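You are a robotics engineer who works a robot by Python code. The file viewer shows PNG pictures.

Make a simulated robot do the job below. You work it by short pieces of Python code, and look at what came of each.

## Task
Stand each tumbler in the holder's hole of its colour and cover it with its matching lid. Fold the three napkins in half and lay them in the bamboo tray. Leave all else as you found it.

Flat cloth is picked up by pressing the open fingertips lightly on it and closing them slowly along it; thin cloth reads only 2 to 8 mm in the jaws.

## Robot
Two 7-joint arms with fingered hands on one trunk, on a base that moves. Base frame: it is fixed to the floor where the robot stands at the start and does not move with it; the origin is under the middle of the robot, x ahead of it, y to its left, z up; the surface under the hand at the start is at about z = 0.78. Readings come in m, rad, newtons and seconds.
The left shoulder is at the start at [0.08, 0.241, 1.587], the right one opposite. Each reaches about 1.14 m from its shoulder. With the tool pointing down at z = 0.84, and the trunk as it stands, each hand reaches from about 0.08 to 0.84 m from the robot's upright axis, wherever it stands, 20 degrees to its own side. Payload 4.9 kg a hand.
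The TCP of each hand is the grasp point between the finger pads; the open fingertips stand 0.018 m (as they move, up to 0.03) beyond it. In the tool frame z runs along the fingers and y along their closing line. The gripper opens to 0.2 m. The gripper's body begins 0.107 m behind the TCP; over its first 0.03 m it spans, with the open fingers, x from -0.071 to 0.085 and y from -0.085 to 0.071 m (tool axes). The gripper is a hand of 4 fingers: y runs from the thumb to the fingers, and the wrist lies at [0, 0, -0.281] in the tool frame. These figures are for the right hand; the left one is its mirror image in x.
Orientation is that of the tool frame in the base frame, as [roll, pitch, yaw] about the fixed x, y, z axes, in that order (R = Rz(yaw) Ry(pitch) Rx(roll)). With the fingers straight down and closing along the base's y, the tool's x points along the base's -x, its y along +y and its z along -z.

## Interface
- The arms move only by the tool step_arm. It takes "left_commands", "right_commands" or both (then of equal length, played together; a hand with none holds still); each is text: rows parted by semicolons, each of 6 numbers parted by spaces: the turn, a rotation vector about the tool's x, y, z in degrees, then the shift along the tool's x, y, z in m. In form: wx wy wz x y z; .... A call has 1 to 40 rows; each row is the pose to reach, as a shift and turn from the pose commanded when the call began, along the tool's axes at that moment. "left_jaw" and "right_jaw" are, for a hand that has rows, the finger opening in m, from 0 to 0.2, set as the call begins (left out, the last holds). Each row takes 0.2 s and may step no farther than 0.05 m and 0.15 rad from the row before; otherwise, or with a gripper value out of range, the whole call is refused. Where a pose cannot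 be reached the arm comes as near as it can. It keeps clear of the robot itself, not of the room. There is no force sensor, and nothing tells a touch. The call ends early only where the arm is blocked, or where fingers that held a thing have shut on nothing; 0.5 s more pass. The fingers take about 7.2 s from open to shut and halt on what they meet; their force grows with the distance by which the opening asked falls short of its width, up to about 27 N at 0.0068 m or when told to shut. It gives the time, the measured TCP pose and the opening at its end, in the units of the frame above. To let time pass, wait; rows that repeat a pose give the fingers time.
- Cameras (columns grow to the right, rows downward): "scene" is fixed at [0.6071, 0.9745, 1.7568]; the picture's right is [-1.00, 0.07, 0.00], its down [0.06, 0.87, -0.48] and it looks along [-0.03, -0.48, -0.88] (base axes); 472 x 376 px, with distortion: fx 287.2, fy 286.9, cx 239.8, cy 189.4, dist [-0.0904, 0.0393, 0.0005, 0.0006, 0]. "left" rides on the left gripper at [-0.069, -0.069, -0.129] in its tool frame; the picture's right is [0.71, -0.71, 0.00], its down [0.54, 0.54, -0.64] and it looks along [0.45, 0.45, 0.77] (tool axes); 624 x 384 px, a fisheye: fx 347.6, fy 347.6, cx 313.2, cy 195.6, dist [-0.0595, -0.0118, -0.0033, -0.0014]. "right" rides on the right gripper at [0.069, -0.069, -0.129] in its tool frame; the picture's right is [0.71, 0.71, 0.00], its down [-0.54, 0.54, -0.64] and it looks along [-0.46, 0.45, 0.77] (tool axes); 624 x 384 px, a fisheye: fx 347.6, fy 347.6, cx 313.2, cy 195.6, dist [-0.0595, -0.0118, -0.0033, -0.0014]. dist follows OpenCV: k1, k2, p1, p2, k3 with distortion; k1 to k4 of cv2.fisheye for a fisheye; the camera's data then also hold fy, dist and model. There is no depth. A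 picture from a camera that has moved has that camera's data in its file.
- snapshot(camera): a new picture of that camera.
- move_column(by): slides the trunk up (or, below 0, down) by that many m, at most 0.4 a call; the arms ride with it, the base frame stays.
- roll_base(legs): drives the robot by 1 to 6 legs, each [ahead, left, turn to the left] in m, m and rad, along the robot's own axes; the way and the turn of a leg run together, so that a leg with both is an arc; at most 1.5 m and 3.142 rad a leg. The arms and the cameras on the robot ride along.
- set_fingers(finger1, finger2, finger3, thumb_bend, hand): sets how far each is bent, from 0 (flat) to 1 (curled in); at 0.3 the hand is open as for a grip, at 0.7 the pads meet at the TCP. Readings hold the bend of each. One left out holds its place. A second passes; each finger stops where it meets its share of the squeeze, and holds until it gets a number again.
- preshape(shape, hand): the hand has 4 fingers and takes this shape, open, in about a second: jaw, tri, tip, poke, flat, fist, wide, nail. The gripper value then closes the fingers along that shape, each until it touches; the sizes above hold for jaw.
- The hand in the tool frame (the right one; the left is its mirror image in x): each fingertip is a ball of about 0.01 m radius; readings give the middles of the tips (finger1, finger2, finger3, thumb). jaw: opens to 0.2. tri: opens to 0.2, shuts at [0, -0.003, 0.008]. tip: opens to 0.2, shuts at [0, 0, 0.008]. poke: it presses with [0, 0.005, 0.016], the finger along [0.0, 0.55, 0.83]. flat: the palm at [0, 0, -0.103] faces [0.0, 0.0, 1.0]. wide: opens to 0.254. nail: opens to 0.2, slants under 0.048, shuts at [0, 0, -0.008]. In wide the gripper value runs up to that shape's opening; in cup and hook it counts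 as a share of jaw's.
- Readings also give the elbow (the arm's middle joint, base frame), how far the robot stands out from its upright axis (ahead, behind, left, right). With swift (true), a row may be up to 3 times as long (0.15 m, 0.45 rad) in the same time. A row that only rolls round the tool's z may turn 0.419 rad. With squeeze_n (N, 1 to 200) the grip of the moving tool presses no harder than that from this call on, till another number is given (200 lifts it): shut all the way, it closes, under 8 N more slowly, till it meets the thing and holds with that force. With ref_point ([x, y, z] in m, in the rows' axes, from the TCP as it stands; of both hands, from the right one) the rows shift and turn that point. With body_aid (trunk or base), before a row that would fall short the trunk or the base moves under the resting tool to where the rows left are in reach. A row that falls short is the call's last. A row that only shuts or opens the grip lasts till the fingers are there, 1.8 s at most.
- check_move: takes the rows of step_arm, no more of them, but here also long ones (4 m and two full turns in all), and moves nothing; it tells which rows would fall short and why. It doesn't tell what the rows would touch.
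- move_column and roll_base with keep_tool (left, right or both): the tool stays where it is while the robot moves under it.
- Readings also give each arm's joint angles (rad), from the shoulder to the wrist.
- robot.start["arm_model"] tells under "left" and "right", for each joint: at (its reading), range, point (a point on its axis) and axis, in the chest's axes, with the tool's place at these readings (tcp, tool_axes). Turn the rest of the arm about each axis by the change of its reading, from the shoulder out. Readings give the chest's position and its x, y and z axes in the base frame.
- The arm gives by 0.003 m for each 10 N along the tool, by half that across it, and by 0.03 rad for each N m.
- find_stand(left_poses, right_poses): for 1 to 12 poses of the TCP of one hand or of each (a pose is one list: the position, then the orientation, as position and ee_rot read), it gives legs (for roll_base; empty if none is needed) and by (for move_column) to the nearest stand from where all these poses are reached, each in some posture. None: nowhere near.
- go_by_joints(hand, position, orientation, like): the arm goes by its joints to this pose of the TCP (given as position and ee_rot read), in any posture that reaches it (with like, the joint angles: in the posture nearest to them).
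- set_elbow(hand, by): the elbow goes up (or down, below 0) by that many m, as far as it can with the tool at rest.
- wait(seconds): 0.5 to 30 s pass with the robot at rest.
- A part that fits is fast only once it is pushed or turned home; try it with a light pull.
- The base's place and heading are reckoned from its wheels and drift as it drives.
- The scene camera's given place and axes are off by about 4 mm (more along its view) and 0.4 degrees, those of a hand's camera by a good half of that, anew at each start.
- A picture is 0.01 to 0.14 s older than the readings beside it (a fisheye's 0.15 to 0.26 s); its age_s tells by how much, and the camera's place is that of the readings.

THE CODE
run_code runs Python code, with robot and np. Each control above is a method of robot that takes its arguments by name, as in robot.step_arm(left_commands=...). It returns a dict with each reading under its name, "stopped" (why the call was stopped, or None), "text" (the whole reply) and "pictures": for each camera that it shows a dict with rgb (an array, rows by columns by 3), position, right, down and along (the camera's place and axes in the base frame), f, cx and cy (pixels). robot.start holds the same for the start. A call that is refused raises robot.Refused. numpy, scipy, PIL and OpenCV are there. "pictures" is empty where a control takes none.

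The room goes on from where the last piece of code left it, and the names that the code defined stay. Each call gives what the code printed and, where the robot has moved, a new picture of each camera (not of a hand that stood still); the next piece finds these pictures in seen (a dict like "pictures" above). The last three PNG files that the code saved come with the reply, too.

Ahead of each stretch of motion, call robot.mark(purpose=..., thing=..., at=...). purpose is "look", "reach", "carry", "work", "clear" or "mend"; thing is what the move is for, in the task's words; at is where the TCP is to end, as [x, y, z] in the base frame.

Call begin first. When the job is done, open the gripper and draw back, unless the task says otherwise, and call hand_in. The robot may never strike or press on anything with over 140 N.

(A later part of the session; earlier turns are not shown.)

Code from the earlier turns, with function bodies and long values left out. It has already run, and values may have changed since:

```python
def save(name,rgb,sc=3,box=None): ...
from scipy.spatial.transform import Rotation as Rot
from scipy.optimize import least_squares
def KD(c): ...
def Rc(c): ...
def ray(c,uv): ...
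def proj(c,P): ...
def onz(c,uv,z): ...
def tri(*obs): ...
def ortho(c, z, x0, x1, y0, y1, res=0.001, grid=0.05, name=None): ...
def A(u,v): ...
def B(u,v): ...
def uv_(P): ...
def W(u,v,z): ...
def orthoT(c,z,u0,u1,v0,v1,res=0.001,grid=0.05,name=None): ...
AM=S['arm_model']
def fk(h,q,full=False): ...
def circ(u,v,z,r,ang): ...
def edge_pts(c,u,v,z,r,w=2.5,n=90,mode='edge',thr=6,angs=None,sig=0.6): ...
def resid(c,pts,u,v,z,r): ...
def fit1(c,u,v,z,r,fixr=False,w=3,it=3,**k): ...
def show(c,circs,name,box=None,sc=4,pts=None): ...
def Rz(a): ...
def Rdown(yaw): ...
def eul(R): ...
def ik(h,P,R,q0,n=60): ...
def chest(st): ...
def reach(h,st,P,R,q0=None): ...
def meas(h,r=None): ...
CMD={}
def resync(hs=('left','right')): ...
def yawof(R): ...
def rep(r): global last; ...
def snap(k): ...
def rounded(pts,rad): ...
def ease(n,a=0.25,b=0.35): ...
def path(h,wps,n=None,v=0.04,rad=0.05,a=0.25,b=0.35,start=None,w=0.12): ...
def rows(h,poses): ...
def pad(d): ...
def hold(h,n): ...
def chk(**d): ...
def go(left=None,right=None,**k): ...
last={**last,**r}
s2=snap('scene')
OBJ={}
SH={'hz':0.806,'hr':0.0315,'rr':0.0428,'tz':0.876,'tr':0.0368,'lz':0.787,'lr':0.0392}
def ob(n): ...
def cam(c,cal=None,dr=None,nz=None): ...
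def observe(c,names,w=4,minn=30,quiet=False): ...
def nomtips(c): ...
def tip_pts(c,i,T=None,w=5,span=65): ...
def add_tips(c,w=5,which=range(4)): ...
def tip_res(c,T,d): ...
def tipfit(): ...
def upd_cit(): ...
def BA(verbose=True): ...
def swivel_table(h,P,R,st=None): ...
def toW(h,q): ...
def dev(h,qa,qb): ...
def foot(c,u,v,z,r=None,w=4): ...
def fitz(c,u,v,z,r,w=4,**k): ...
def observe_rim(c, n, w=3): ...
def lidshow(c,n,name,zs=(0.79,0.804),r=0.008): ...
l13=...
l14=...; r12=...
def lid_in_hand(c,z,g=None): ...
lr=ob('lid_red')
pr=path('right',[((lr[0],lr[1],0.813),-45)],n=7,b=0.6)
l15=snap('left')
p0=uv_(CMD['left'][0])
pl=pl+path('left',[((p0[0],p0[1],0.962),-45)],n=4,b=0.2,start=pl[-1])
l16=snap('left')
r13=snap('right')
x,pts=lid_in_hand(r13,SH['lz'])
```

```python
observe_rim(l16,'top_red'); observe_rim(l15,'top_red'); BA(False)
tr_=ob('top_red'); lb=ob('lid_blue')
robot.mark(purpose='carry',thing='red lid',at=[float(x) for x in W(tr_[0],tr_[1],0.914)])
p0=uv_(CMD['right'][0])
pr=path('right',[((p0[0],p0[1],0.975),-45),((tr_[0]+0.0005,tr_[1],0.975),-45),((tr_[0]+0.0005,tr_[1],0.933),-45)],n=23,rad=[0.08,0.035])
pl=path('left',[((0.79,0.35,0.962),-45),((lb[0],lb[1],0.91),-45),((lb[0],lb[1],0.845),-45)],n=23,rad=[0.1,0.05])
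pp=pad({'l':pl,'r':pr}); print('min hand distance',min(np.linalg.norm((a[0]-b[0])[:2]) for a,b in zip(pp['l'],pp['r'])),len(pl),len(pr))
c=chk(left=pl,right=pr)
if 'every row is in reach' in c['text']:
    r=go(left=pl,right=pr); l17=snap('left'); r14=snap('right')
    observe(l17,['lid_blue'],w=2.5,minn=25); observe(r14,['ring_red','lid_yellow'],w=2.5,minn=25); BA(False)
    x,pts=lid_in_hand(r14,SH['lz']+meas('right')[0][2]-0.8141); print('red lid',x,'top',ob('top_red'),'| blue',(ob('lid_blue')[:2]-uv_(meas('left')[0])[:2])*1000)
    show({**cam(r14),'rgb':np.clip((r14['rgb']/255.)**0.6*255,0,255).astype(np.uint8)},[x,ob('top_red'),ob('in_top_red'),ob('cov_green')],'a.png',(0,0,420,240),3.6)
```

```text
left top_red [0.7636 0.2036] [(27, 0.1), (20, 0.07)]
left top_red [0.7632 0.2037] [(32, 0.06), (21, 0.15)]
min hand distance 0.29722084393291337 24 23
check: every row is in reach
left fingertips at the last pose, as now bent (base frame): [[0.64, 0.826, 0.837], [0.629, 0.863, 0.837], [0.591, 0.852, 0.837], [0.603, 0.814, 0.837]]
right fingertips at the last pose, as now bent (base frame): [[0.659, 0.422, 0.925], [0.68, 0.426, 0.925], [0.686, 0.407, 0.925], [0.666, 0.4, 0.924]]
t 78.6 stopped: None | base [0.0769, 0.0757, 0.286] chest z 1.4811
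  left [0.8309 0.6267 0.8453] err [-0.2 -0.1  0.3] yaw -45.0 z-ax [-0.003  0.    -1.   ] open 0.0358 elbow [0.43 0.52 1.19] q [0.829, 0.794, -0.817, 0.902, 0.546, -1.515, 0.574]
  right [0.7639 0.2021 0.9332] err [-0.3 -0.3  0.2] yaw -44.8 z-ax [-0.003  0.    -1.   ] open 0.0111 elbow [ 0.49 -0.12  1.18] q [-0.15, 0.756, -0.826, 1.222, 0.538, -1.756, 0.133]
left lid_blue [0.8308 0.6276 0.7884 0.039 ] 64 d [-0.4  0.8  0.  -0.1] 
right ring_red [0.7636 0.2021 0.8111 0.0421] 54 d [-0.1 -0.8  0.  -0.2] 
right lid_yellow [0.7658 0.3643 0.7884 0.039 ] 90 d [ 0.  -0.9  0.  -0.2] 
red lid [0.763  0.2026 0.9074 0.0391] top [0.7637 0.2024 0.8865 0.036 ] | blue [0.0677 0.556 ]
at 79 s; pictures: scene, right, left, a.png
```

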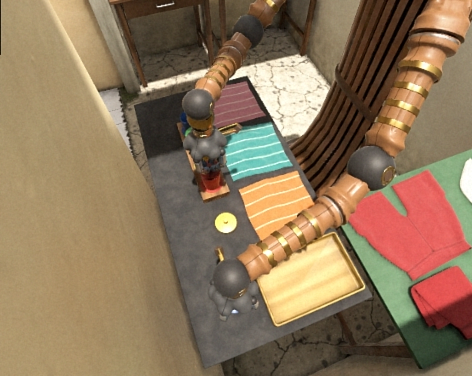

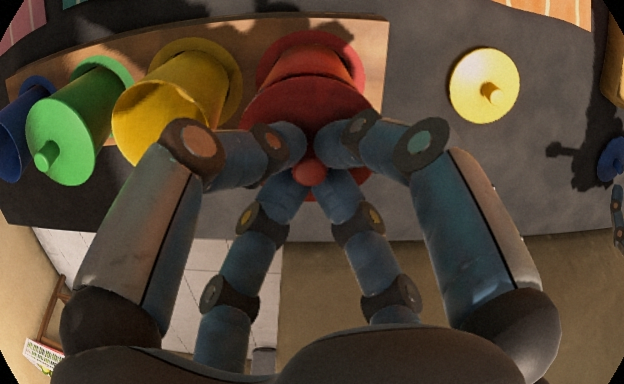

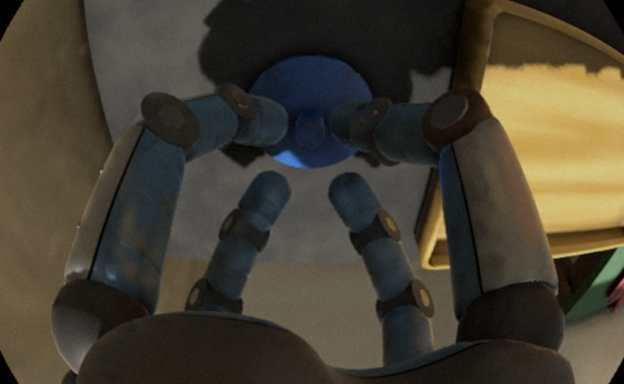

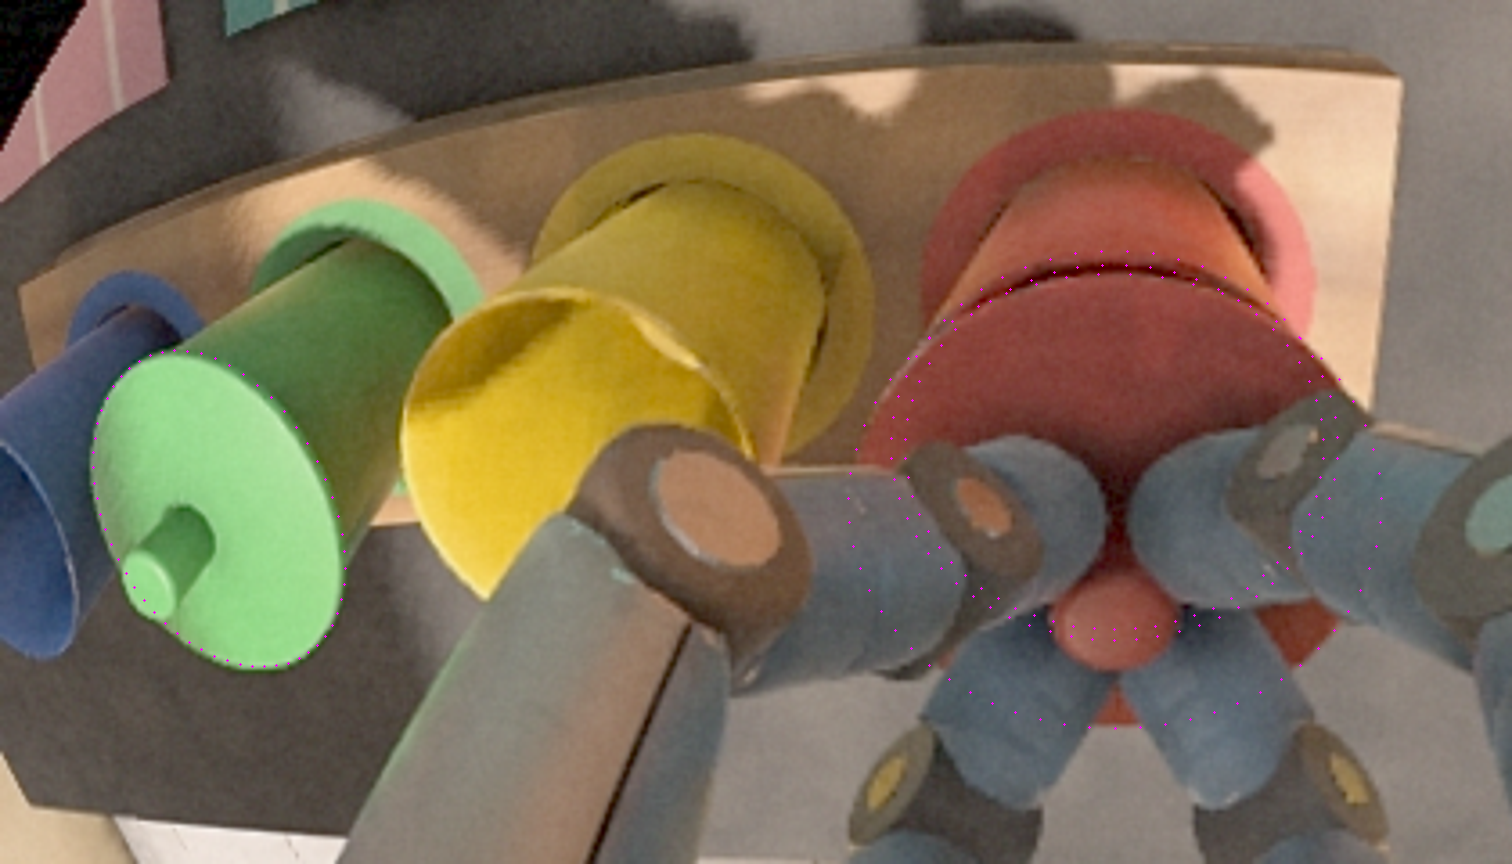

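```python
p0=uv_(CMD['right'][0]); lb=ob('lid_blue')
pr=path('right',[((p0[0]+0.0006,p0[1]-0.0002,0.927),-45),((p0[0]+0.0006,p0[1]-0.0002,0.912),-45)],n=7,b=0.5,rad=0.002)
pl=path('left',[((lb[0],lb[1],0.813),-45)],n=7,b=0.6)
r=go(left=pl,right=pr)
if not r['stopped'] and meas('right')[0][2]<0.916:
    robot.mark(purpose='clear',thing='red lid',at=[float(x) for x in W(p0[0],p0[1],0.96)])
    p0=uv_(CMD['right'][0]); pr=[(W(p0[0],p0[1],0.914),Rdown(-45))]*4; pr=pr+path('right',[((p0[0],p0[1],0.96),-45)],n=4,b=0.2,start=pr[-1])
    r=go(left=hold('left',8),right=pr,right_jaw=0.036,left_jaw=0.0,squeeze_n=8)
    l18=snap('left'); r15=snap('right'); print(last['left_fingertips'])
    OBJ['cov_red']=[0.7637,0.2024,'cz','lr']; observe(r15,['cov_red','cov_green','lid_yellow'],w=2.5,minn=25); BA()
    x,pts=lid_in_hand(l18,SH['lz']); print('blue lid in hand',x,uv_(l18['tcp'][0]),(x[:2]-uv_(l18['tcp'][0])[:2])*1000)
```

```text
t 80.1 stopped: None | base [0.0769, 0.0757, 0.286] chest z 1.4812
  left [0.8307 0.6273 0.8129] err [-0.3  0.1 -0.1] yaw -44.9 z-ax [-0.003  0.    -1.   ] open 0.0358 elbow [0.44 0.51 1.19] q [0.791, 0.799, -0.805, 0.791, 0.548, -1.431, 0.548]
  right [0.7649 0.2023 0.9145] err [0.1 0.2 2.5] yaw -44.8 z-ax [ 0.  0. -1.] open 0.0111 elbow [ 0.49 -0.11  1.17] q [-0.157, 0.747, -0.827, 1.185, 0.529, -1.716, 0.12]
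t 82.1 stopped: None | base [0.0769, 0.0757, 0.286] chest z 1.4809
  left [0.8312 0.6274 0.8137] err [0.2 0.2 0.7] yaw -45.0 z-ax [-0. -0. -1.] open 0.0126 elbow [0.44 0.51 1.19] q [0.792, 0.798, -0.805, 0.798, 0.546, -1.433, 0.548]
  right [0.7648 0.2019 0.9605] err [-0.  -0.2  0.5] yaw -44.8 z-ax [-0.001  0.002 -1.   ] open 0.0353 elbow [ 0.5  -0.12  1.18] q [-0.14, 0.777, -0.827, 1.262, 0.559, -1.803, 0.15]
[[-0.0148, -0.001, 0.008], [-0.0003, 0.0133, 0.0079], [0.0161, 0.0002, 0.0069], [-0.0009, -0.016, 0.008]]
right cov_red [0.7653 0.2022 0.8881 0.0395] 67 d [ 1.6 -0.2  0.   0.4] 
right cov_green [0.7661 0.0107 0.8881 0.0395] 85 d [ 3.  -4.1  0.   0.4] 
right lid_yellow [0.768  0.3659 0.7883 0.0393] 78 d [2.3 0.6 0.  0.2] 
cost 281.9 {'scene': [1.7, 1.8, 3.1, 3.4, 4.6, -3.6], 'left': [2.6, 2.0, 0.4, -5.8, 2.6, 0.8], 'right': [0.8, 1.6, 0.4, 1.1, 3.2, 2.0]} {0: [-0.8, 1.1, -7.8], 1: [0.0, 0.0, 0.0]}
  hole_blue [ 0.7619 -0.0814] [0.3 0.3];  hole_green [0.7623 0.0136] [0.3 0.3];  hole_yellow [0.7629 0.1083] [0.2 0.3];  hole_red [0.7638 0.2028] [0.2 0.3];  rim_blue [ 0.8786 -0.241 ] [0.6 0.6];  rim_red [ 0.8915 -0.0851] [0.4 0.3];  rim_green [0.8892 0.1208] [0.3 0.3];  rim_yellow [0.8946 0.3781] [0.3 0.4];  lid_blue [0.8311 0.627 ] [0.5 0.6];  lid_red [ 0.771 -0.28 ] [0.4 0.5];  lid_green [0.886  0.4912] [0.4 0.5];  lid_yellow [0.7658 0.3652] [0.3 0.4];  top_green [0.7625 0.0135] [0.3 0.4];  top_blue [ 0.7627 -0.0819] [0.4 0.4];  top_yellow [0.7627 0.1088] [0.5 0.6];  top_red [0.7637 0.2023] [0.4 0.5];  cov_green [0.7632 0.0136] [0.4 0.5];  cov_red [0.7626 0.2023] [0.4 0.5];
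{'hz': (0.8112, 0.4), 'hr': (0.031, 0.1), 'rr': (0.0423, 0.1), 'tz': (0.8784, 0.4), 'tr': (0.0359, 0.1), 'lz': (0.7885, 0.5), 'lr': (0.0391, 0.1), 'tipr': (0.0102, 0.1), 'sz': (0.8866, 0.5), 'ti': (0.0337, 0.1), 'cz': (0.8899, 0.8)}
blue lid in hand [0.83   0.6272 0.7885 0.0391] [0.8311 0.6274 0.8137] [-1.0782 -0.2226]
at 82 s; pictures: scene, right, left
```

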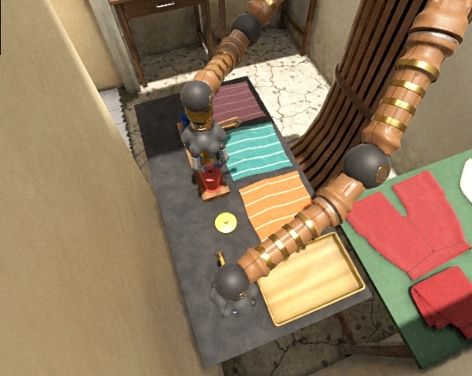

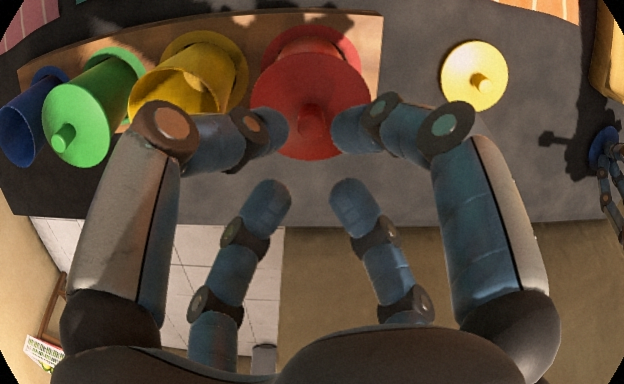

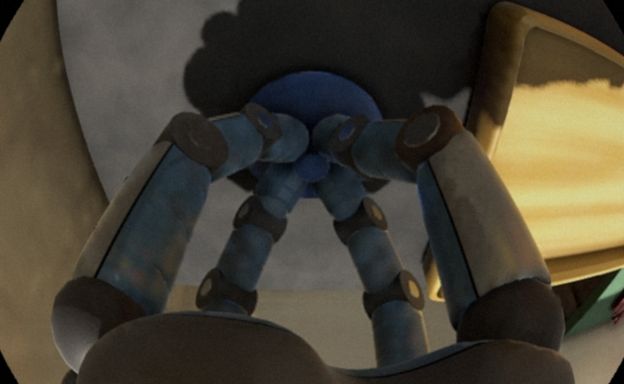

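```python
orthoT(cam(s2),0.782,0.35,0.8,-0.38,0.82,0.00075,0.05,'a.png')
def seg_d(p1,q1,p2,q2):
    t=np.linspace(0,1,15)[:,None]; A_=p1+(q1-p1)*t; B_=p2+(q2-p2)*t; return np.linalg.norm(A_[:,None]-B_[None],axis=2).min()
def arm(h,st,P,R,q0):
    c,Rb=chest(st); q,e=ik(h,Rb.T@(P-c),Rb.T@R,q0,150); pts=c+fk(h,q,True)[2]@Rb.T
    return q,e,pts
def pair(cu,cv,z,ang,dl,half=0.1):
    # ang 0: right hand at -v, left at +v; ang 90: right far, left near
    d=np.array([-np.sin(np.radians(ang)),np.cos(np.radians(ang))])*half
    return {'left':(W(cu+d[0],cv+d[1],z),Rdown(-90+ang+dl)),'right':(W(cu-d[0],cv-d[1],z),Rdown(-90+ang+dl))}
def evalp(name,st,pp,q0):
    o={h:arm(h,st,*pp[h],q0[h]) for h in pp}; L=o['left'][2];R_=o['right'][2]
    dd=min(seg_d(L[a],L[b],R_[c],R_[d]) for a,b in((1,3),(3,5)) for c,d in((1,3),(3,5)))
    ax=W(st[0],st[1],0.8),W(st[0],st[1],1.6)
    print(name,'arms %.2f'%dd,*['| %s e%.3f q%s el%s col%.2f'%(h[0],o[h][1],np.round(o[h][0],1),np.round(uv_(o[h][2][3]),2),min(seg_d(o[h][2][3],o[h][2][5],*ax),9)) for h in o])
    return {h:o[h][0] for h in o}
for dl in(20,-20):
    print('delta',dl)
    q={'left':np.array([0.15,0.66,-0.9,1.5,0.53,-1.9,1.6]),'right':np.array([0.77,0.46,-0.93,1.4,0.37,-1.68,-0.64])}
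    q=evalp('purple',(0.095,0.05,0,-0.105),pair(0.548,-0.19,0.80,0,dl),q)
    q=evalp('purple up',(0.095,0.05,0,-0.105),pair(0.548,-0.19,0.94,0,dl),q)
    q=evalp('pre tray',(0.095,0.05,60,-0.105),pair(0.573,0.5,0.94,90,dl),q)
    q=evalp('tray',(0.095,0.08,60,-0.105),pair(0.573,0.685,0.81,90,dl),q)
    q=evalp('orange',(0.095,0.08,60,-0.105),pair(0.548,0.372,0.80,90,dl),q)
    q=evalp('teal',(0.095,0.08,20,-0.105),pair(0.548,0.088,0.80,0,dl),q)
```

```text
delta 20
purple arms 0.18 | l e0.000 q[ 0.1  0.4 -1.2  1.6  0.3 -1.7  1.4] el[0.35 0.27 1.07] col0.33 | r e0.000 q[ 1.3 -0.3 -0.8  1.9 -0.2 -1.8 -0.8] el[ 0.18 -0.1   1.04] col0.17
purple up arms 0.15 | l e0.000 q[ 0.1  0.5 -1.2  1.8  0.5 -2.   1.6] el[0.4  0.27 1.09] col0.36 | r e0.005 q[ 1.8 -0.5 -1.3  2.2 -0.5 -2.  -1.2] el[ 0.27 -0.01  1.08] col0.18
pre tray arms 0.15 | l e0.000 q[ 0.1  0.6 -0.9  1.6  0.5 -1.9  1.9] el[0.07 0.45 1.12] col0.41 | r e0.229 q[ 1.8 -0.5 -1.5  1.8 -0.6 -1.9 -1.6] el[0.23 0.17 1.08] col0.18
tray arms 0.16 | l e0.000 q[ 0.   0.7 -0.9  1.   0.5 -1.5  1.6] el[0.1  0.52 1.15] col0.44 | r e0.370 q[ 1.8 -0.5 -1.5  1.5 -0.6 -1.8 -1.5] el[0.21 0.22 1.1 ] col0.18
orange arms 0.14 | l e0.000 q[ 0.   0.3 -1.1  1.6  0.3 -1.7  2. ] el[0.03 0.39 1.06] col0.30 | r e0.002 q[ 1.8 -0.1 -1.6  1.8 -0.1 -1.8 -1.2] el[0.35 0.08 1.04] col0.26
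teal arms 0.19 | l e0.000 q[ 0.5  0.2 -1.4  1.7  0.2 -1.7  0.9] el[0.19 0.39 1.05] col0.31 | r e0.000 q[ 1.5 -0.7 -0.8  2.1 -0.5 -1.5 -0.8] el[0.16 0.14 1.13] col0.09
delta -20
purple arms 0.18 | l e0.000 q[ 0.2  0.4 -1.4  1.6  0.4 -1.7  0.8] el[0.38 0.29 1.08] col0.36 | r e0.000 q[ 1.2 -0.2 -0.8  1.9 -0.2 -1.8 -0.1] el[ 0.17 -0.11  1.04] col0.18
purple up arms 0.15 | l e0.000 q[ 0.1  0.5 -1.3  1.8  0.5 -1.9  0.9] el[0.42 0.29 1.1 ] col0.38 | r e0.005 q[ 1.8 -0.5 -1.3  2.2 -0.5 -2.  -0.5] el[ 0.27 -0.01  1.08] col0.18
pre tray arms 0.15 | l e0.000 q[ 0.1  0.6 -1.   1.6  0.5 -1.9  1.2] el[0.07 0.47 1.13] col0.42 | r e0.229 q[ 1.8 -0.5 -1.5  1.8 -0.6 -1.9 -0.9] el[0.23 0.17 1.08] col0.18
tray arms 0.16 | l e0.000 q[ 0.1  0.7 -1.   1.   0.6 -1.5  0.9] el[0.09 0.53 1.16] col0.46 | r e0.370 q[ 1.8 -0.5 -1.5  1.5 -0.6 -1.8 -0.8] el[0.21 0.22 1.1 ] col0.18
orange arms 0.14 | l e0.000 q[ 0.1  0.3 -1.2  1.6  0.3 -1.7  1.3] el[0.03 0.4  1.07] col0.32 | r e0.002 q[ 1.8 -0.1 -1.6  1.8 -0.1 -1.8 -0.5] el[0.35 0.08 1.04] col0.26
teal arms 0.19 | l e0.000 q[ 0.6  0.4 -1.6  1.7  0.4 -1.7  0.3] el[0.21 0.43 1.06] col0.36 | r e0.000 q[ 1.5 -0.7 -0.8  2.1 -0.5 -1.5 -0.1] el[0.16 0.14 1.13] col0.09
at 82 s; pictures: a.png
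```

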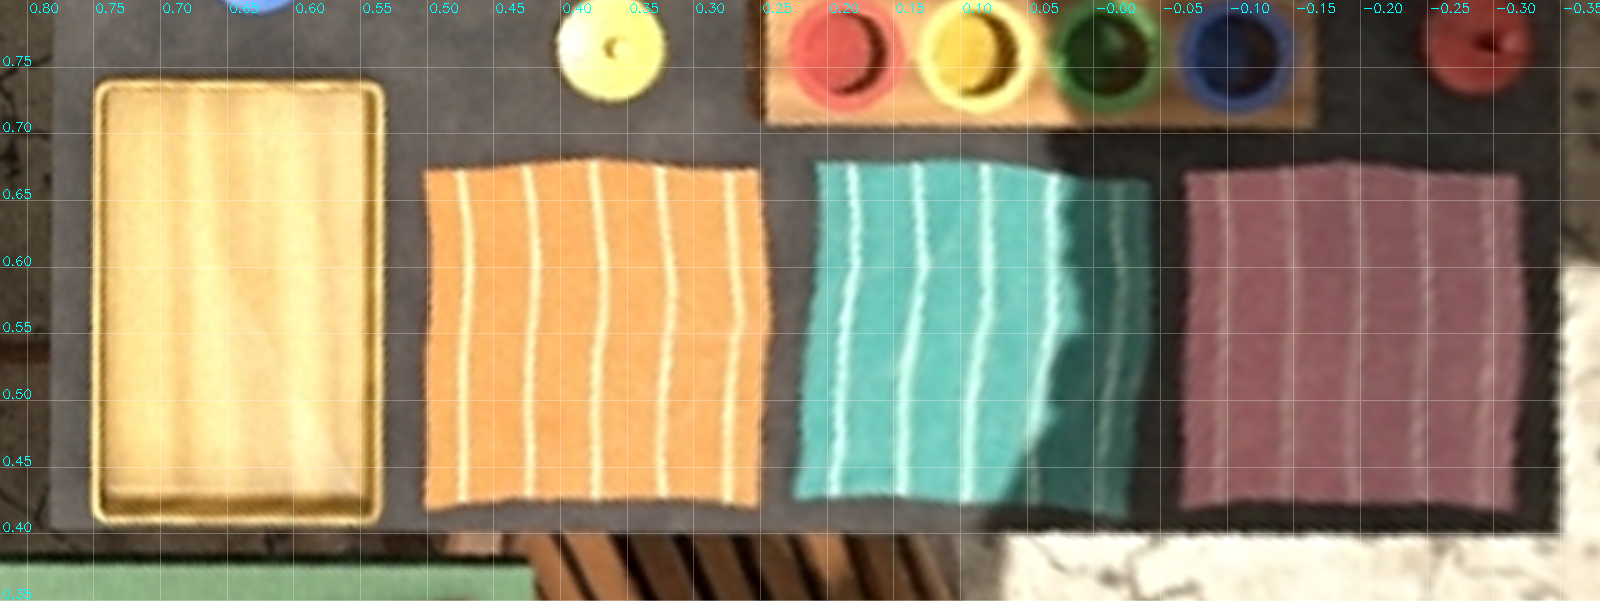

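```python
def ik_fix3(h,p,R,q3,q0):
    lim=np.array(AM[h]['range']); idx=[0,1,3,4,5,6]
    def f(x):
        q=np.insert(x,2,q3); a,b=fk(h,q); return np.r_[a-p,0.3*Rot.from_matrix(R@b.T).as_rotvec()]
    o=least_squares(f,np.clip(np.array(q0)[idx],lim[idx,0]+0.01,lim[idx,1]-0.01),bounds=(lim[idx,0],lim[idx,1]),max_nfev=40)
    return np.insert(o.x,2,q3),np.linalg.norm(o.fun)
def table(name,st,pp,q3s=(-0.8,-1.1,-1.4,-1.7)):
    c,Rb=chest(st)
    for h in pp:
        for q3 in q3s:
            P,R=pp[h]; q,e=ik_fix3(h,Rb.T@(P-c),Rb.T@R,q3,[0.7,0.7,q3,1.6,0.6,-1.7,1.0 if h=='left' else 0]); pts=c+fk(h,q,True)[2]@Rb.T
            print(name,h,'e%.3f'%e,np.round(q,2),'el',np.round(uv_(pts[3]),2))
st=(0.095,0.05,0,-0.105)
table('purple',st,pair(0.548,-0.19,0.80,0,-20)); table('purple up',st,pair(0.548,-0.19,0.94,0,-20))
st=(0.095,0.08,58,-0.105)
table('tray',st,pair(0.573,0.685,0.81,90,-20),(-1.1,-1.5)); table('orange',st,pair(0.548,0.372,0.80,90,-20),(-1.1,-1.5))
table('teal',(0.095,0.08,10,-0.105),pair(0.548,0.088,0.80,0,-20),(-1.1,-1.5))
```

```text
purple left e0.000 [-0.14  0.23 -0.8   1.57  0.17 -1.73  0.6 ] el [0.3  0.24 1.05]
purple left e0.000 [ 0.07  0.31 -1.1   1.57  0.28 -1.71  0.7 ] el [0.33 0.26 1.06]
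purple left e0.000 [ 0.2   0.47 -1.4   1.57  0.46 -1.64  0.87] el [0.39 0.29 1.09]
purple left e0.000 [ 0.21  0.73 -1.7   1.57  0.73 -1.48  1.11] el [0.47 0.31 1.15]
purple right e0.000 [ 1.23 -0.24 -0.8   1.93 -0.18 -1.77 -0.13] el [ 0.18 -0.11  1.04]
purple right e0.008 [ 1.83 -0.53 -1.1   1.91 -0.48 -1.66 -0.48] el [0.27 0.   1.09]
purple right e0.045 [ 1.83 -0.19 -1.4   1.8  -0.22 -1.87 -0.13] el [ 0.24 -0.12  1.04]
purple right e0.047 [ 1.83  0.15 -1.7   1.8   0.16 -1.88  0.25] el [ 0.2  -0.26  1.04]
purple up left e0.010 [-0.13  0.32 -0.8   1.82  0.26 -2.01  0.68] el [0.34 0.24 1.07]
purple up left e0.000 [ 0.06  0.44 -1.1   1.82  0.43 -1.99  0.83] el [0.38 0.27 1.09]
purple up left e0.000 [ 0.19  0.64 -1.4   1.82  0.67 -1.87  1.05] el [0.45 0.3  1.13]
purple up left e0.000 [ 0.2   0.98 -1.7   1.82  0.97 -1.6   1.3 ] el [0.54 0.32 1.23]
purple up right e0.028 [ 1.15 -0.2  -0.8   2.22 -0.16 -2.01 -0.09] el [ 0.18 -0.12  1.04]
purple up right e0.020 [ 1.55 -0.32 -1.1   2.23 -0.32 -2.01 -0.27] el [ 0.21 -0.07  1.05]
purple up right e0.027 [ 1.87 -0.41 -1.4   2.15 -0.52 -2.01 -0.37] el [ 0.27 -0.04  1.07]
purple up right e0.028 [ 1.64  0.51 -1.7   2.12  0.61 -2.01  0.69] el [ 0.2  -0.41  1.09]
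tray left e0.000 [ 0.16  0.73 -1.1   1.06  0.64 -1.48  0.95] el [0.09 0.55 1.16]
tray left e0.000 [ 0.23  0.92 -1.5   1.06  0.96 -1.32  1.09] el [0.09 0.6  1.21]
tray right e0.000 [ 0.23  0.91 -1.1   0.66  0.82 -1.31  0.17] el [0.57 0.3  1.22]
tray right e0.000 [ 0.27  1.03 -1.5   0.66  1.17 -1.2   0.25] el [0.6  0.31 1.26]
orange left e0.000 [ 0.06  0.28 -1.1   1.59  0.26 -1.72  1.27] el [0.03 0.38 1.06]
orange left e0.000 [ 0.22  0.51 -1.5   1.59  0.51 -1.63  1.51] el [0.05 0.47 1.09]
orange right e0.000 [ 1.22  0.05 -1.1   1.75  0.05 -1.78 -0.32] el [0.39 0.05 1.04]
orange right e0.000 [ 1.5   0.17 -1.5   1.75  0.18 -1.76 -0.18] el [0.43 0.02 1.04]
teal left e0.000 [ 0.65 -0.08 -1.1   1.81 -0.07 -1.78 -0.09] el [0.15 0.3  1.04]
teal left e0.010 [ 1.06 -0.08 -1.5   1.78 -0.08 -1.8  -0.1 ] el [0.16 0.29 1.04]
teal right e0.029 [ 1.37 -0.53 -1.1   1.92 -0.51 -1.71  0.15] el [0.17 0.07 1.09]
teal right e0.070 [ 1.37 -0.08 -1.5   1.79 -0.1  -1.94  0.63] el [ 0.24 -0.1   1.04]
at 82 s; pictures: none, as the robot has not moved
```

```python
def table(name,st,pp,q3s,hs=('left','right')):
    c,Rb=chest(st)
    for h in hs:
        for q3 in q3s:
            P,R=pp[h]; q,e=ik_fix3(h,Rb.T@(P-c),Rb.T@R,q3,[1.0,0.9,q3,1.8,0.9,-1.5,1.0]); pts=c+fk(h,q,True)[2]@Rb.T
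            print(name,h,'e%.3f'%e,np.round(q,2),'el',np.round(uv_(pts[3]),2))
st=(0.095,0.05,0,-0.105); Q=(-1.9,-2.1,-2.3)
table('purple',st,pair(0.548,-0.19,0.80,0,-20),Q,('right',)); table('purple up',st,pair(0.548,-0.19,0.94,0,-20),Q,('right',))
st=(0.095,0.08,58,-0.105)
table('tray',st,pair(0.573,0.685,0.81,90,-20),(-1.9,-2.1)); table('orange',st,pair(0.548,0.372,0.80,90,-20),(-1.9,-2.1))
table('teal',(0.095,0.08,10,-0.105),pair(0.548,0.088,0.80,0,-20),Q)
table('teal up',(0.095,0.08,10,-0.105),pair(0.548,0.088,0.94,0,-20),Q)
```

```text
purple right e0.030 [ 1.83  0.37 -1.9   1.85  0.38 -1.78  0.5 ] el [ 0.18 -0.35  1.06]
purple right e0.000 [ 1.7   0.71 -2.1   1.93  0.6  -1.54  0.86] el [ 0.18 -0.47  1.13]
purple right e0.000 [ 1.29  1.17 -2.3   1.93  0.87 -1.12  1.32] el [ 0.32 -0.57  1.28]
purple up right e0.000 [ 1.64  0.76 -1.9   2.2   0.74 -1.82  0.93] el [ 0.19 -0.49  1.15]
purple up right e0.000 [ 1.37  1.28 -2.1   2.2   1.01 -1.35  1.32] el [ 0.29 -0.6   1.33]
purple up right e0.000 [ 1.15  1.59 -2.3   2.2   1.11 -0.99  1.53] el [ 0.39 -0.59  1.46]
tray left e0.000 [ 0.2   1.15 -1.9   1.06  1.33 -1.1   1.2 ] el [0.11 0.64 1.29]
tray left e0.000 [ 0.15  1.26 -2.1   1.06  1.53 -0.97  1.23] el [0.13 0.64 1.33]
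tray right e0.000 [ 0.25  1.16 -1.9   0.66  1.56 -1.06  0.28] el [0.61 0.33 1.29]
tray right e0.000 [ 0.22  1.23 -2.1   0.66  1.77 -0.98  0.27] el [0.61 0.34 1.31]
orange left e0.000 [ 0.14  0.93 -1.9   1.6   0.91 -1.32  1.86] el [0.11 0.58 1.21]
orange left e0.000 [ 0.02  1.16 -2.1   1.6   1.09 -1.1   2.01] el [0.17 0.6  1.29]
orange right e0.000 [ 1.34  0.75 -1.9   1.75  0.71 -1.49  0.39] el [ 0.64 -0.04  1.15]
orange right e0.000 [ 1.16  1.06 -2.1   1.75  0.93 -1.22  0.64] el [ 0.72 -0.    1.25]
teal left e0.000 [ 0.84  0.6  -1.9   1.81  0.57 -1.59  0.62] el [0.29 0.52 1.11]
teal left e0.000 [ 0.59  0.99 -2.1   1.81  0.86 -1.28  0.97] el [0.42 0.56 1.22]
teal left e0.000 [ 0.37  1.27 -2.3   1.81  1.02 -0.99  1.2 ] el [0.51 0.52 1.33]
teal right e0.051 [ 1.37  0.37 -1.9   1.86  0.4  -1.83  1.14] el [ 0.31 -0.27  1.06]
teal right e0.017 [ 1.37  0.59 -2.1   1.95  0.53 -1.65  1.37] el [ 0.33 -0.35  1.1 ]
teal right e0.000 [ 0.94  1.09 -2.3   1.99  0.79 -1.21  1.91] el [ 0.51 -0.39  1.25]
teal up left e0.000 [ 0.64  1.04 -1.9   2.07  0.96 -1.56  0.99] el [0.42 0.58 1.25]
teal up left e0.000 [ 0.48  1.39 -2.1   2.07  1.14 -1.21  1.19] el [0.5  0.57 1.38]
teal up left e0.000 [ 0.3   1.64 -2.3   2.07  1.24 -0.9   1.33] el [0.54 0.51 1.49]
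teal up right e0.011 [ 1.36  0.53 -1.9   2.24  0.57 -2.01  1.37] el [ 0.33 -0.33  1.09]
teal up right e0.000 [ 1.    1.18 -2.1   2.26  0.94 -1.45  1.92] el [ 0.52 -0.42  1.29]
teal up right e0.000 [ 0.74  1.55 -2.3   2.26  1.04 -1.05  2.2 ] el [ 0.61 -0.36  1.44]
at 82 s; pictures: none, as the robot has not moved
```

```python
st=(0.095,0.05,0,-0.105); c_,Rb=chest(st)
P,R=pair(0.548,-0.19,0.91,0,-20)['right']
qb,e=ik_fix3('right',Rb.T@(P-c_),Rb.T@R,-2.15,[1.3,1.2,-2.15,2.1,0.9,-1.3,1.3]); print(qb,e)
dev('right',last['right_joint angles'],qb)
```

```text
[ 1.358   1.2581 -2.15    2.1477  0.9753 -1.3022  1.3163] 1.0211595716667384e-11
   [0.761 0.201 0.963] [ 0.  0. -1.] wrist [0.76  0.2   1.244] elbow [ 0.5  -0.12  1.18]
   [0.825 0.132 1.008] [ 0.16  0.03 -0.99] wrist [0.779 0.123 1.284] elbow [ 0.53 -0.2   1.2 ]
   [0.851 0.048 1.026] [ 0.27  0.02 -0.96] wrist [0.776 0.041 1.297] elbow [ 0.53 -0.29  1.23]
   [ 0.837 -0.047  1.017] [ 0.3  -0.   -0.95] wrist [ 0.754 -0.046  1.285] elbow [ 0.51 -0.38  1.25]
   [ 0.783 -0.144  0.985] [ 0.26 -0.03 -0.97] wrist [ 0.71  -0.135  1.256] elbow [ 0.46 -0.47  1.27]
   [ 0.684 -0.232  0.943] [ 0.15 -0.04 -0.99] wrist [ 0.64  -0.221  1.22 ] elbow [ 0.39 -0.54  1.3 ]
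   [ 0.544 -0.294  0.908] [-0. -0. -1.] wrist [ 0.546 -0.294  1.188] elbow [ 0.29 -0.59  1.32]
at 82 s; pictures: none, as the robot has not moved
```

```python
robot.mark(purpose='reach',thing='purple napkin',at=[float(x) for x in W(0.548,-0.29,0.80)])
r=robot.go_by_joints(hand='right',position=[float(x) for x in P],orientation=[float(x) for x in eul(R)],like=[float(x) for x in qb]); CMD['right']=(P,R); rep(r)
r=robot.preshape(shape='tip',hand='right'); rep(r); print(last['right_fingertips'],last['right_bend'])
tb=ob('top_blue'); p0=uv_(CMD['left'][0])
pl=path('left',[((p0[0],p0[1],0.87),-45),((0.79,0.36,0.975),-45),((tb[0]+0.0007,tb[1],0.975),-45),((tb[0]+0.0007,tb[1],0.933),-45)],n=27,rad=[0.04,0.1,0.035])
print(len(pl)); c=chk(left=pl,right=hold('right',1))
```

```text
t 87.9 stopped: None | base [0.0769, 0.0757, 0.286] chest z 1.4805
  left [0.8309 0.6265 0.8139] err [-0.1 -0.7  0.9] yaw -45.0 z-ax [-0.003  0.    -1.   ] open 0.0125 elbow [0.44 0.51 1.19] q [0.799, 0.812, -0.843, 0.78, 0.579, -1.421, 0.555]
  right [ 0.5479 -0.2908  0.91  ] err [-0.1 -0.8  0. ] yaw -109.9 z-ax [-0.002  0.004 -1.   ] open 0.0353 elbow [ 0.29 -0.59  1.31] q [1.374, 1.236, -2.131, 2.157, 0.969, -1.328, 1.295]
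t 88.8 stopped: None | base [0.0769, 0.0757, 0.286] chest z 1.4805
  left [0.8308 0.6265 0.814 ] err [-0.2 -0.7  1. ] yaw -45.0 z-ax [-0.003  0.    -1.   ] open 0.0125 elbow [0.44 0.51 1.19] q [0.799, 0.812, -0.843, 0.782, 0.579, -1.421, 0.555]
  right [ 0.5477 -0.2908  0.9106] err [-0.3 -0.8  0.6] yaw -109.9 z-ax [-0.002  0.004 -1.   ] open 0.1903 elbow [ 0.29 -0.59  1.31] q [1.374, 1.236, -2.131, 2.159, 0.969, -1.33, 1.295]
[[0.1428, 0.0005, -0.0095], [0.0, 0.1082, 0.0089], [-0.1408, 0.0, -0.0084], [0.0003, -0.1088, 0.009]] [0.0, 0.31, 0.0, 0.32]
29
check: every row is in reach
left fingertips at the last pose, as now bent (base frame): [[0.767, 0.133, 0.925], [0.761, 0.153, 0.925], [0.74, 0.148, 0.925], [0.746, 0.126, 0.925]]
right fingertips at the last pose, as now bent (base frame): [[0.617, 0.023, 0.922], [0.717, -0.127, 0.902], [0.6, -0.264, 0.921], [0.497, -0.114, 0.902]]
at 89 s; pictures: scene, right
```

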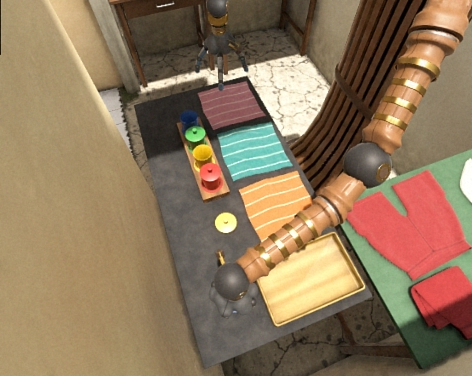

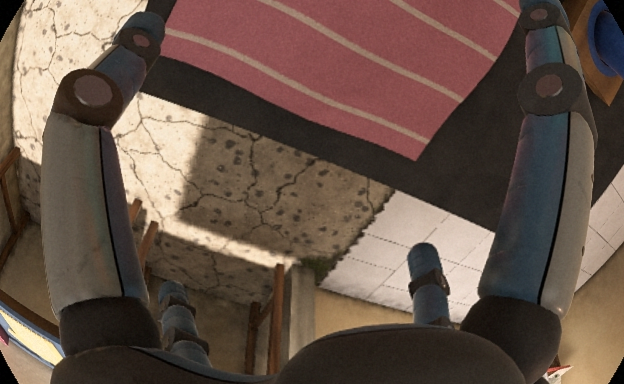

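```python
r16=snap('right')
robot.mark(purpose='carry',thing='blue lid',at=[float(x) for x in W(tb[0],tb[1],0.914)])
r=go(left=pl,right=hold('right',1),right_jaw=0.05); l19=snap('left')
observe(l19,['ring_blue','cov_green','cov_red'],w=2.5,minn=25); BA(False)
x,pts=lid_in_hand(l19,SH['lz']+meas('left')[0][2]-0.8137); print('blue lid',x,'top',ob('top_blue'))
show({**cam(l19),'rgb':np.clip((l19['rgb']/255.)**0.6*255,0,255).astype(np.uint8)},[x,ob('top_blue'),ob('in_top_blue')],'a.png',(220,10,400,230),6)
```

```text
t 95.8 stopped: None | base [0.0769, 0.0757, 0.286] chest z 1.4815
  left [ 0.7632 -0.0814  0.9335] err [-0.3  0.4  0.5] yaw -45.0 z-ax [-0.002  0.001 -1.   ] open 0.0116 elbow [0.49 0.23 1.17] q [-0.066, 0.731, -0.867, 1.286, 0.546, -1.777, 1.703]
  right [ 0.5476 -0.2902  0.9102] err [-0.4 -0.2  0.2] yaw -109.9 z-ax [-0.002  0.004 -1.   ] open 0.05 elbow [ 0.29 -0.59  1.31] q [1.368, 1.232, -2.131, 2.161, 0.965, -1.333, 1.302]
left ring_blue [ 0.7617 -0.0788  0.8112  0.0424] 57 d [-0.2  2.6  0.   0.1] 
left cov_green [0.7629 0.0163 0.8899 0.0387] 40 d [-0.3  2.7  0.  -0.4] 
left cov_red [0.7638 0.2031 0.8899 0.0396] 47 d [1.2 0.8 0.  0.5] 
blue lid [ 0.7625 -0.0838  0.9085  0.0391] top [ 0.7627 -0.0819  0.8868  0.0359]
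at 96 s; pictures: scene, right, left, a.png
```

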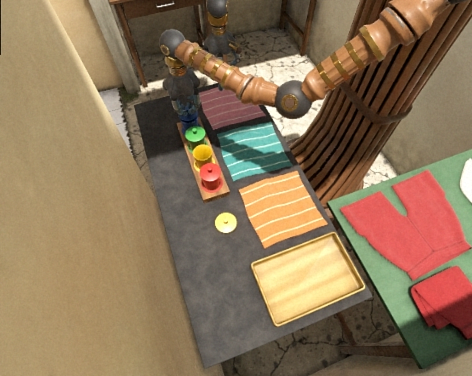

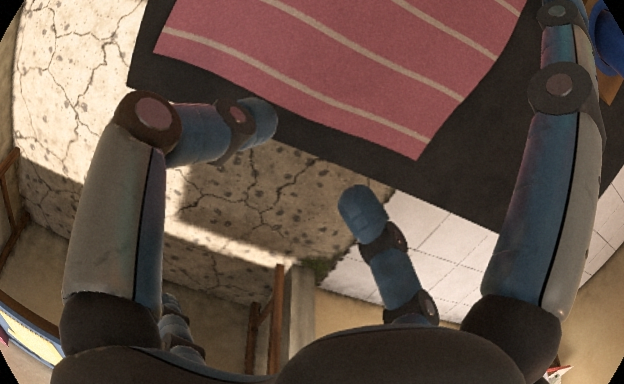

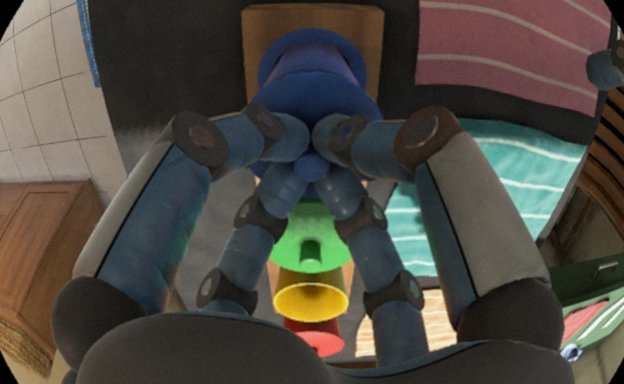

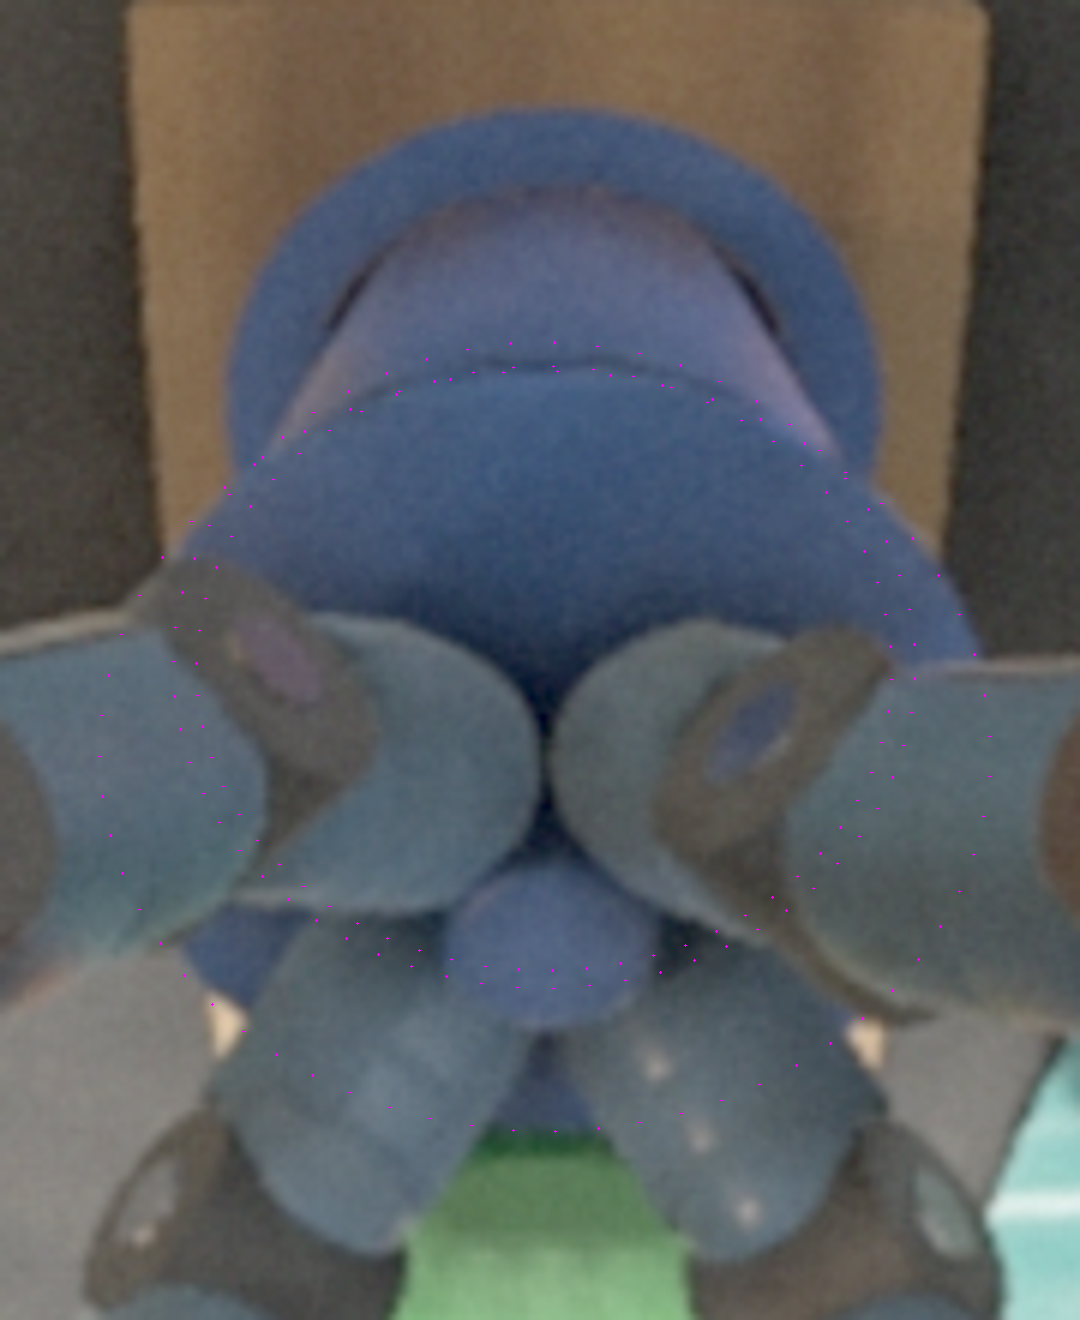

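```python
p0=uv_(CMD['left'][0])
pl=path('left',[((p0[0]+0.0002,p0[1]+0.0016,0.927),-45),((p0[0]+0.0002,p0[1]+0.0016,0.912),-45)],n=7,b=0.5,rad=0.002)
r=go(left=pl)
if not r['stopped'] and meas('left')[0][2]<0.916:
    robot.mark(purpose='clear',thing='blue lid',at=[float(x) for x in W(p0[0],p0[1],0.962)])
    p0=uv_(CMD['left'][0]); pl=[(W(p0[0],p0[1],0.914),Rdown(-45))]*4; pl=pl+path('left',[((p0[0],p0[1],0.962),-45)],n=4,b=0.2,start=pl[-1])
    r=go(left=pl,left_jaw=0.036,squeeze_n=8); l20=snap('left')
    OBJ['cov_blue']=[0.7627,-0.0819,'cz','lr']; observe(l20,['cov_blue','ring_blue','cov_red'],w=2.5,minn=25); observe_rim(l20,'top_yellow'); observe_rim(l19,'top_yellow'); BA()
```

```text
t 97.5 stopped: None | base [0.0769, 0.0757, 0.286] chest z 1.4816
  left [ 0.7634 -0.0803  0.914 ] err [-0.2  0.   2. ] yaw -45.0 z-ax [-0.003  0.003 -1.   ] open 0.0117 elbow [0.49 0.23 1.16] q [-0.072, 0.719, -0.867, 1.251, 0.534, -1.738, 1.689]
  right [ 0.5478 -0.29    0.9104] err [-0.2 -0.   0.4] yaw -109.9 z-ax [-0.002  0.004 -1.   ] open 0.05 elbow [ 0.29 -0.59  1.31] q [1.368, 1.232, -2.131, 2.159, 0.965, -1.333, 1.302]
t 99.5 stopped: None | base [0.0769, 0.0757, 0.286] chest z 1.4807
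  left [ 0.7636 -0.0797  0.9618] err [-0.   0.6 -0.2] yaw -45.0 z-ax [-0.001  0.002 -1.   ] open 0.0352 elbow [0.5  0.24 1.17] q [-0.056, 0.752, -0.862, 1.332, 0.565, -1.831, 1.719]
  right [ 0.5482 -0.29    0.9103] err [0.2 0.  0.3] yaw -109.9 z-ax [-0.002  0.004 -1.   ] open 0.05 elbow [ 0.29 -0.59  1.31] q [1.368, 1.234, -2.129, 2.161, 0.967, -1.335, 1.302]
left cov_blue [ 0.761  -0.0803  0.8893  0.0391] 63 d [-1.7  1.6  0.   0.1] 
left ring_blue [ 0.7605 -0.0816  0.8114  0.0424] 51 d [-1.4 -0.3  0.   0.1] 
left cov_red [0.7617 0.2024 0.8893 0.0391] 73 d [-1.1  0.   0.   0. ] 
left top_yellow [0.7619 0.1091] [(39, 0.11), (17, -0.01)]
left top_yellow [0.7631 0.1094] [(44, 0.21), (18, 0.13)]
cost 305.1 {'scene': [1.6, 1.7, 3.1, 3.4, 4.6, -3.4], 'left': [2.6, 1.9, 0.3, -6.0, 2.3, 0.5], 'right': [0.8, 1.6, 0.3, 0.9, 3.3, 2.4]} {0: [-0.9, 1.1, -7.9], 1: [0.0, 0.0, 0.0]}
  hole_blue [ 0.7617 -0.0814] [0.3 0.3];  hole_green [0.7622 0.0136] [0.3 0.3];  hole_yellow [0.7629 0.1083] [0.2 0.3];  hole_red [0.7637 0.2028] [0.2 0.3];  rim_blue [ 0.8785 -0.241 ] [0.6 0.6];  rim_red [ 0.8913 -0.0852] [0.4 0.3];  rim_green [0.8891 0.1207] [0.3 0.3];  rim_yellow [0.8946 0.3781] [0.3 0.4];  lid_blue [0.8311 0.6269] [0.4 0.6];  lid_red [ 0.7708 -0.28  ] [0.4 0.4];  lid_green [0.886  0.4911] [0.4 0.5];  lid_yellow [0.7658 0.3652] [0.3 0.4];  top_green [0.7624 0.0134] [0.3 0.4];  top_blue [ 0.7625 -0.0819] [0.4 0.4];  top_yellow [0.7629 0.1088] [0.3 0.5];  top_red [0.7636 0.2022] [0.3 0.5];  cov_green [0.763  0.0144] [0.3 0.4];  cov_red [0.7627 0.2025] [0.3 0.5];  cov_blue [ 0.7619 -0.08  ] [0.4 0.4];
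{'hz': (0.8114, 0.4), 'hr': (0.031, 0.1), 'rr': (0.0423, 0.1), 'tz': (0.8786, 0.4), 'tr': (0.0359, 0.1), 'lz': (0.7887, 0.5), 'lr': (0.0391, 0.1), 'tipr': (0.0102, 0.1), 'sz': (0.8869, 0.5), 'ti': (0.0336, 0.1), 'cz': (0.889, 0.5)}
at 99 s; pictures: scene, left
```

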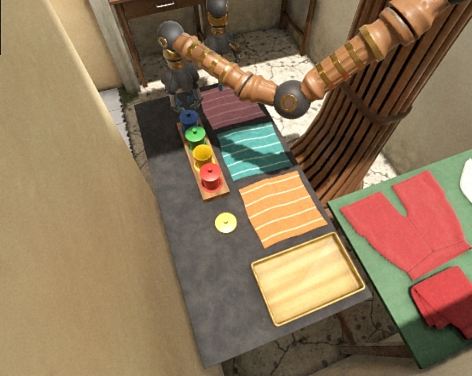

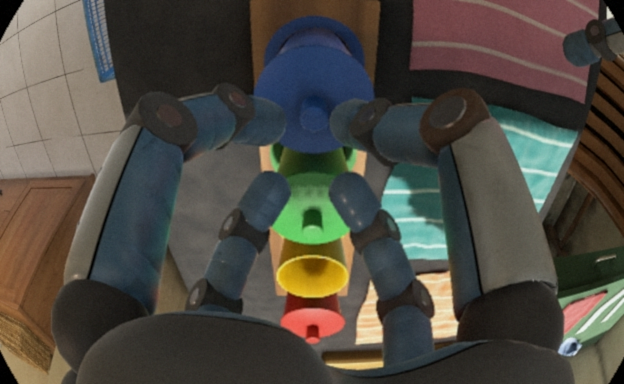

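```python
ly=ob('lid_yellow')
robot.mark(purpose='reach',thing='yellow lid',at=[float(x) for x in W(ly[0],ly[1],0.813)])
pl=path('left',[((ly[0],ly[1],0.962),-45),((ly[0],ly[1],0.813),-45)],n=22,rad=0.06,b=0.4)
c=chk(left=pl)
if 'every row is in reach' in c['text']:
    r=go(left=pl); l21=snap('left'); x,pts=lid_in_hand(l21,SH['lz']); d=x[:2]-uv_(meas('left')[0])[:2]; print(d*1000)
    if np.linalg.norm(d)<0.003:
        r=go(left=hold('left',1),left_jaw=0.0,squeeze_n=8); l22=snap('left'); print(last['left_fingertips'])
        x,pts=lid_in_hand(l22,SH['lz']); print('yellow lid in hand',(x[:2]-uv_(l22['tcp'][0])[:2])*1000)
```

```text
check: every row is in reach
left fingertips at the last pose, as now bent (base frame): [[0.653, 0.556, 0.805], [0.641, 0.594, 0.804], [0.604, 0.583, 0.805], [0.615, 0.545, 0.805]]
t 104.4 stopped: None | base [0.0769, 0.0757, 0.286] chest z 1.4813
  left [0.7658 0.3659 0.8135] err [-0.   0.7  0.5] yaw -45.0 z-ax [-0.003  0.003 -1.   ] open 0.035 elbow [0.35 0.42 1.09] q [0.815, 0.456, -0.988, 1.424, 0.379, -1.679, 0.958]
  right [ 0.548  -0.2898  0.9103] err [0.  0.2 0.3] yaw -109.9 z-ax [-0.002  0.004 -1.   ] open 0.05 elbow [ 0.29 -0.59  1.31] q [1.37, 1.232, -2.129, 2.157, 0.967, -1.332, 1.299]
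[ 0.0627 -0.458 ]
t 105.8 stopped: None | base [0.0769, 0.0757, 0.286] chest z 1.4812
  left [0.766  0.3657 0.814 ] err [0.2 0.6 1. ] yaw -45.0 z-ax [-0.     0.003 -1.   ] open 0.012 elbow [0.35 0.42 1.09] q [0.815, 0.456, -0.99, 1.426, 0.377, -1.679, 0.96]
  right [ 0.5482 -0.2897  0.9102] err [0.2 0.3 0.2] yaw -109.9 z-ax [-0.002  0.004 -1.   ] open 0.05 elbow [ 0.29 -0.59  1.31] q [1.37, 1.232, -2.129, 2.155, 0.967, -1.332, 1.299]
[[-0.0157, -0.0003, 0.0074], [-0.0002, 0.0139, 0.0082], [0.015, 0.0001, 0.0083], [0.0002, -0.0157, 0.0084]]
yellow lid in hand [-0.282  -0.8473]
at 106 s; pictures: scene, left
```

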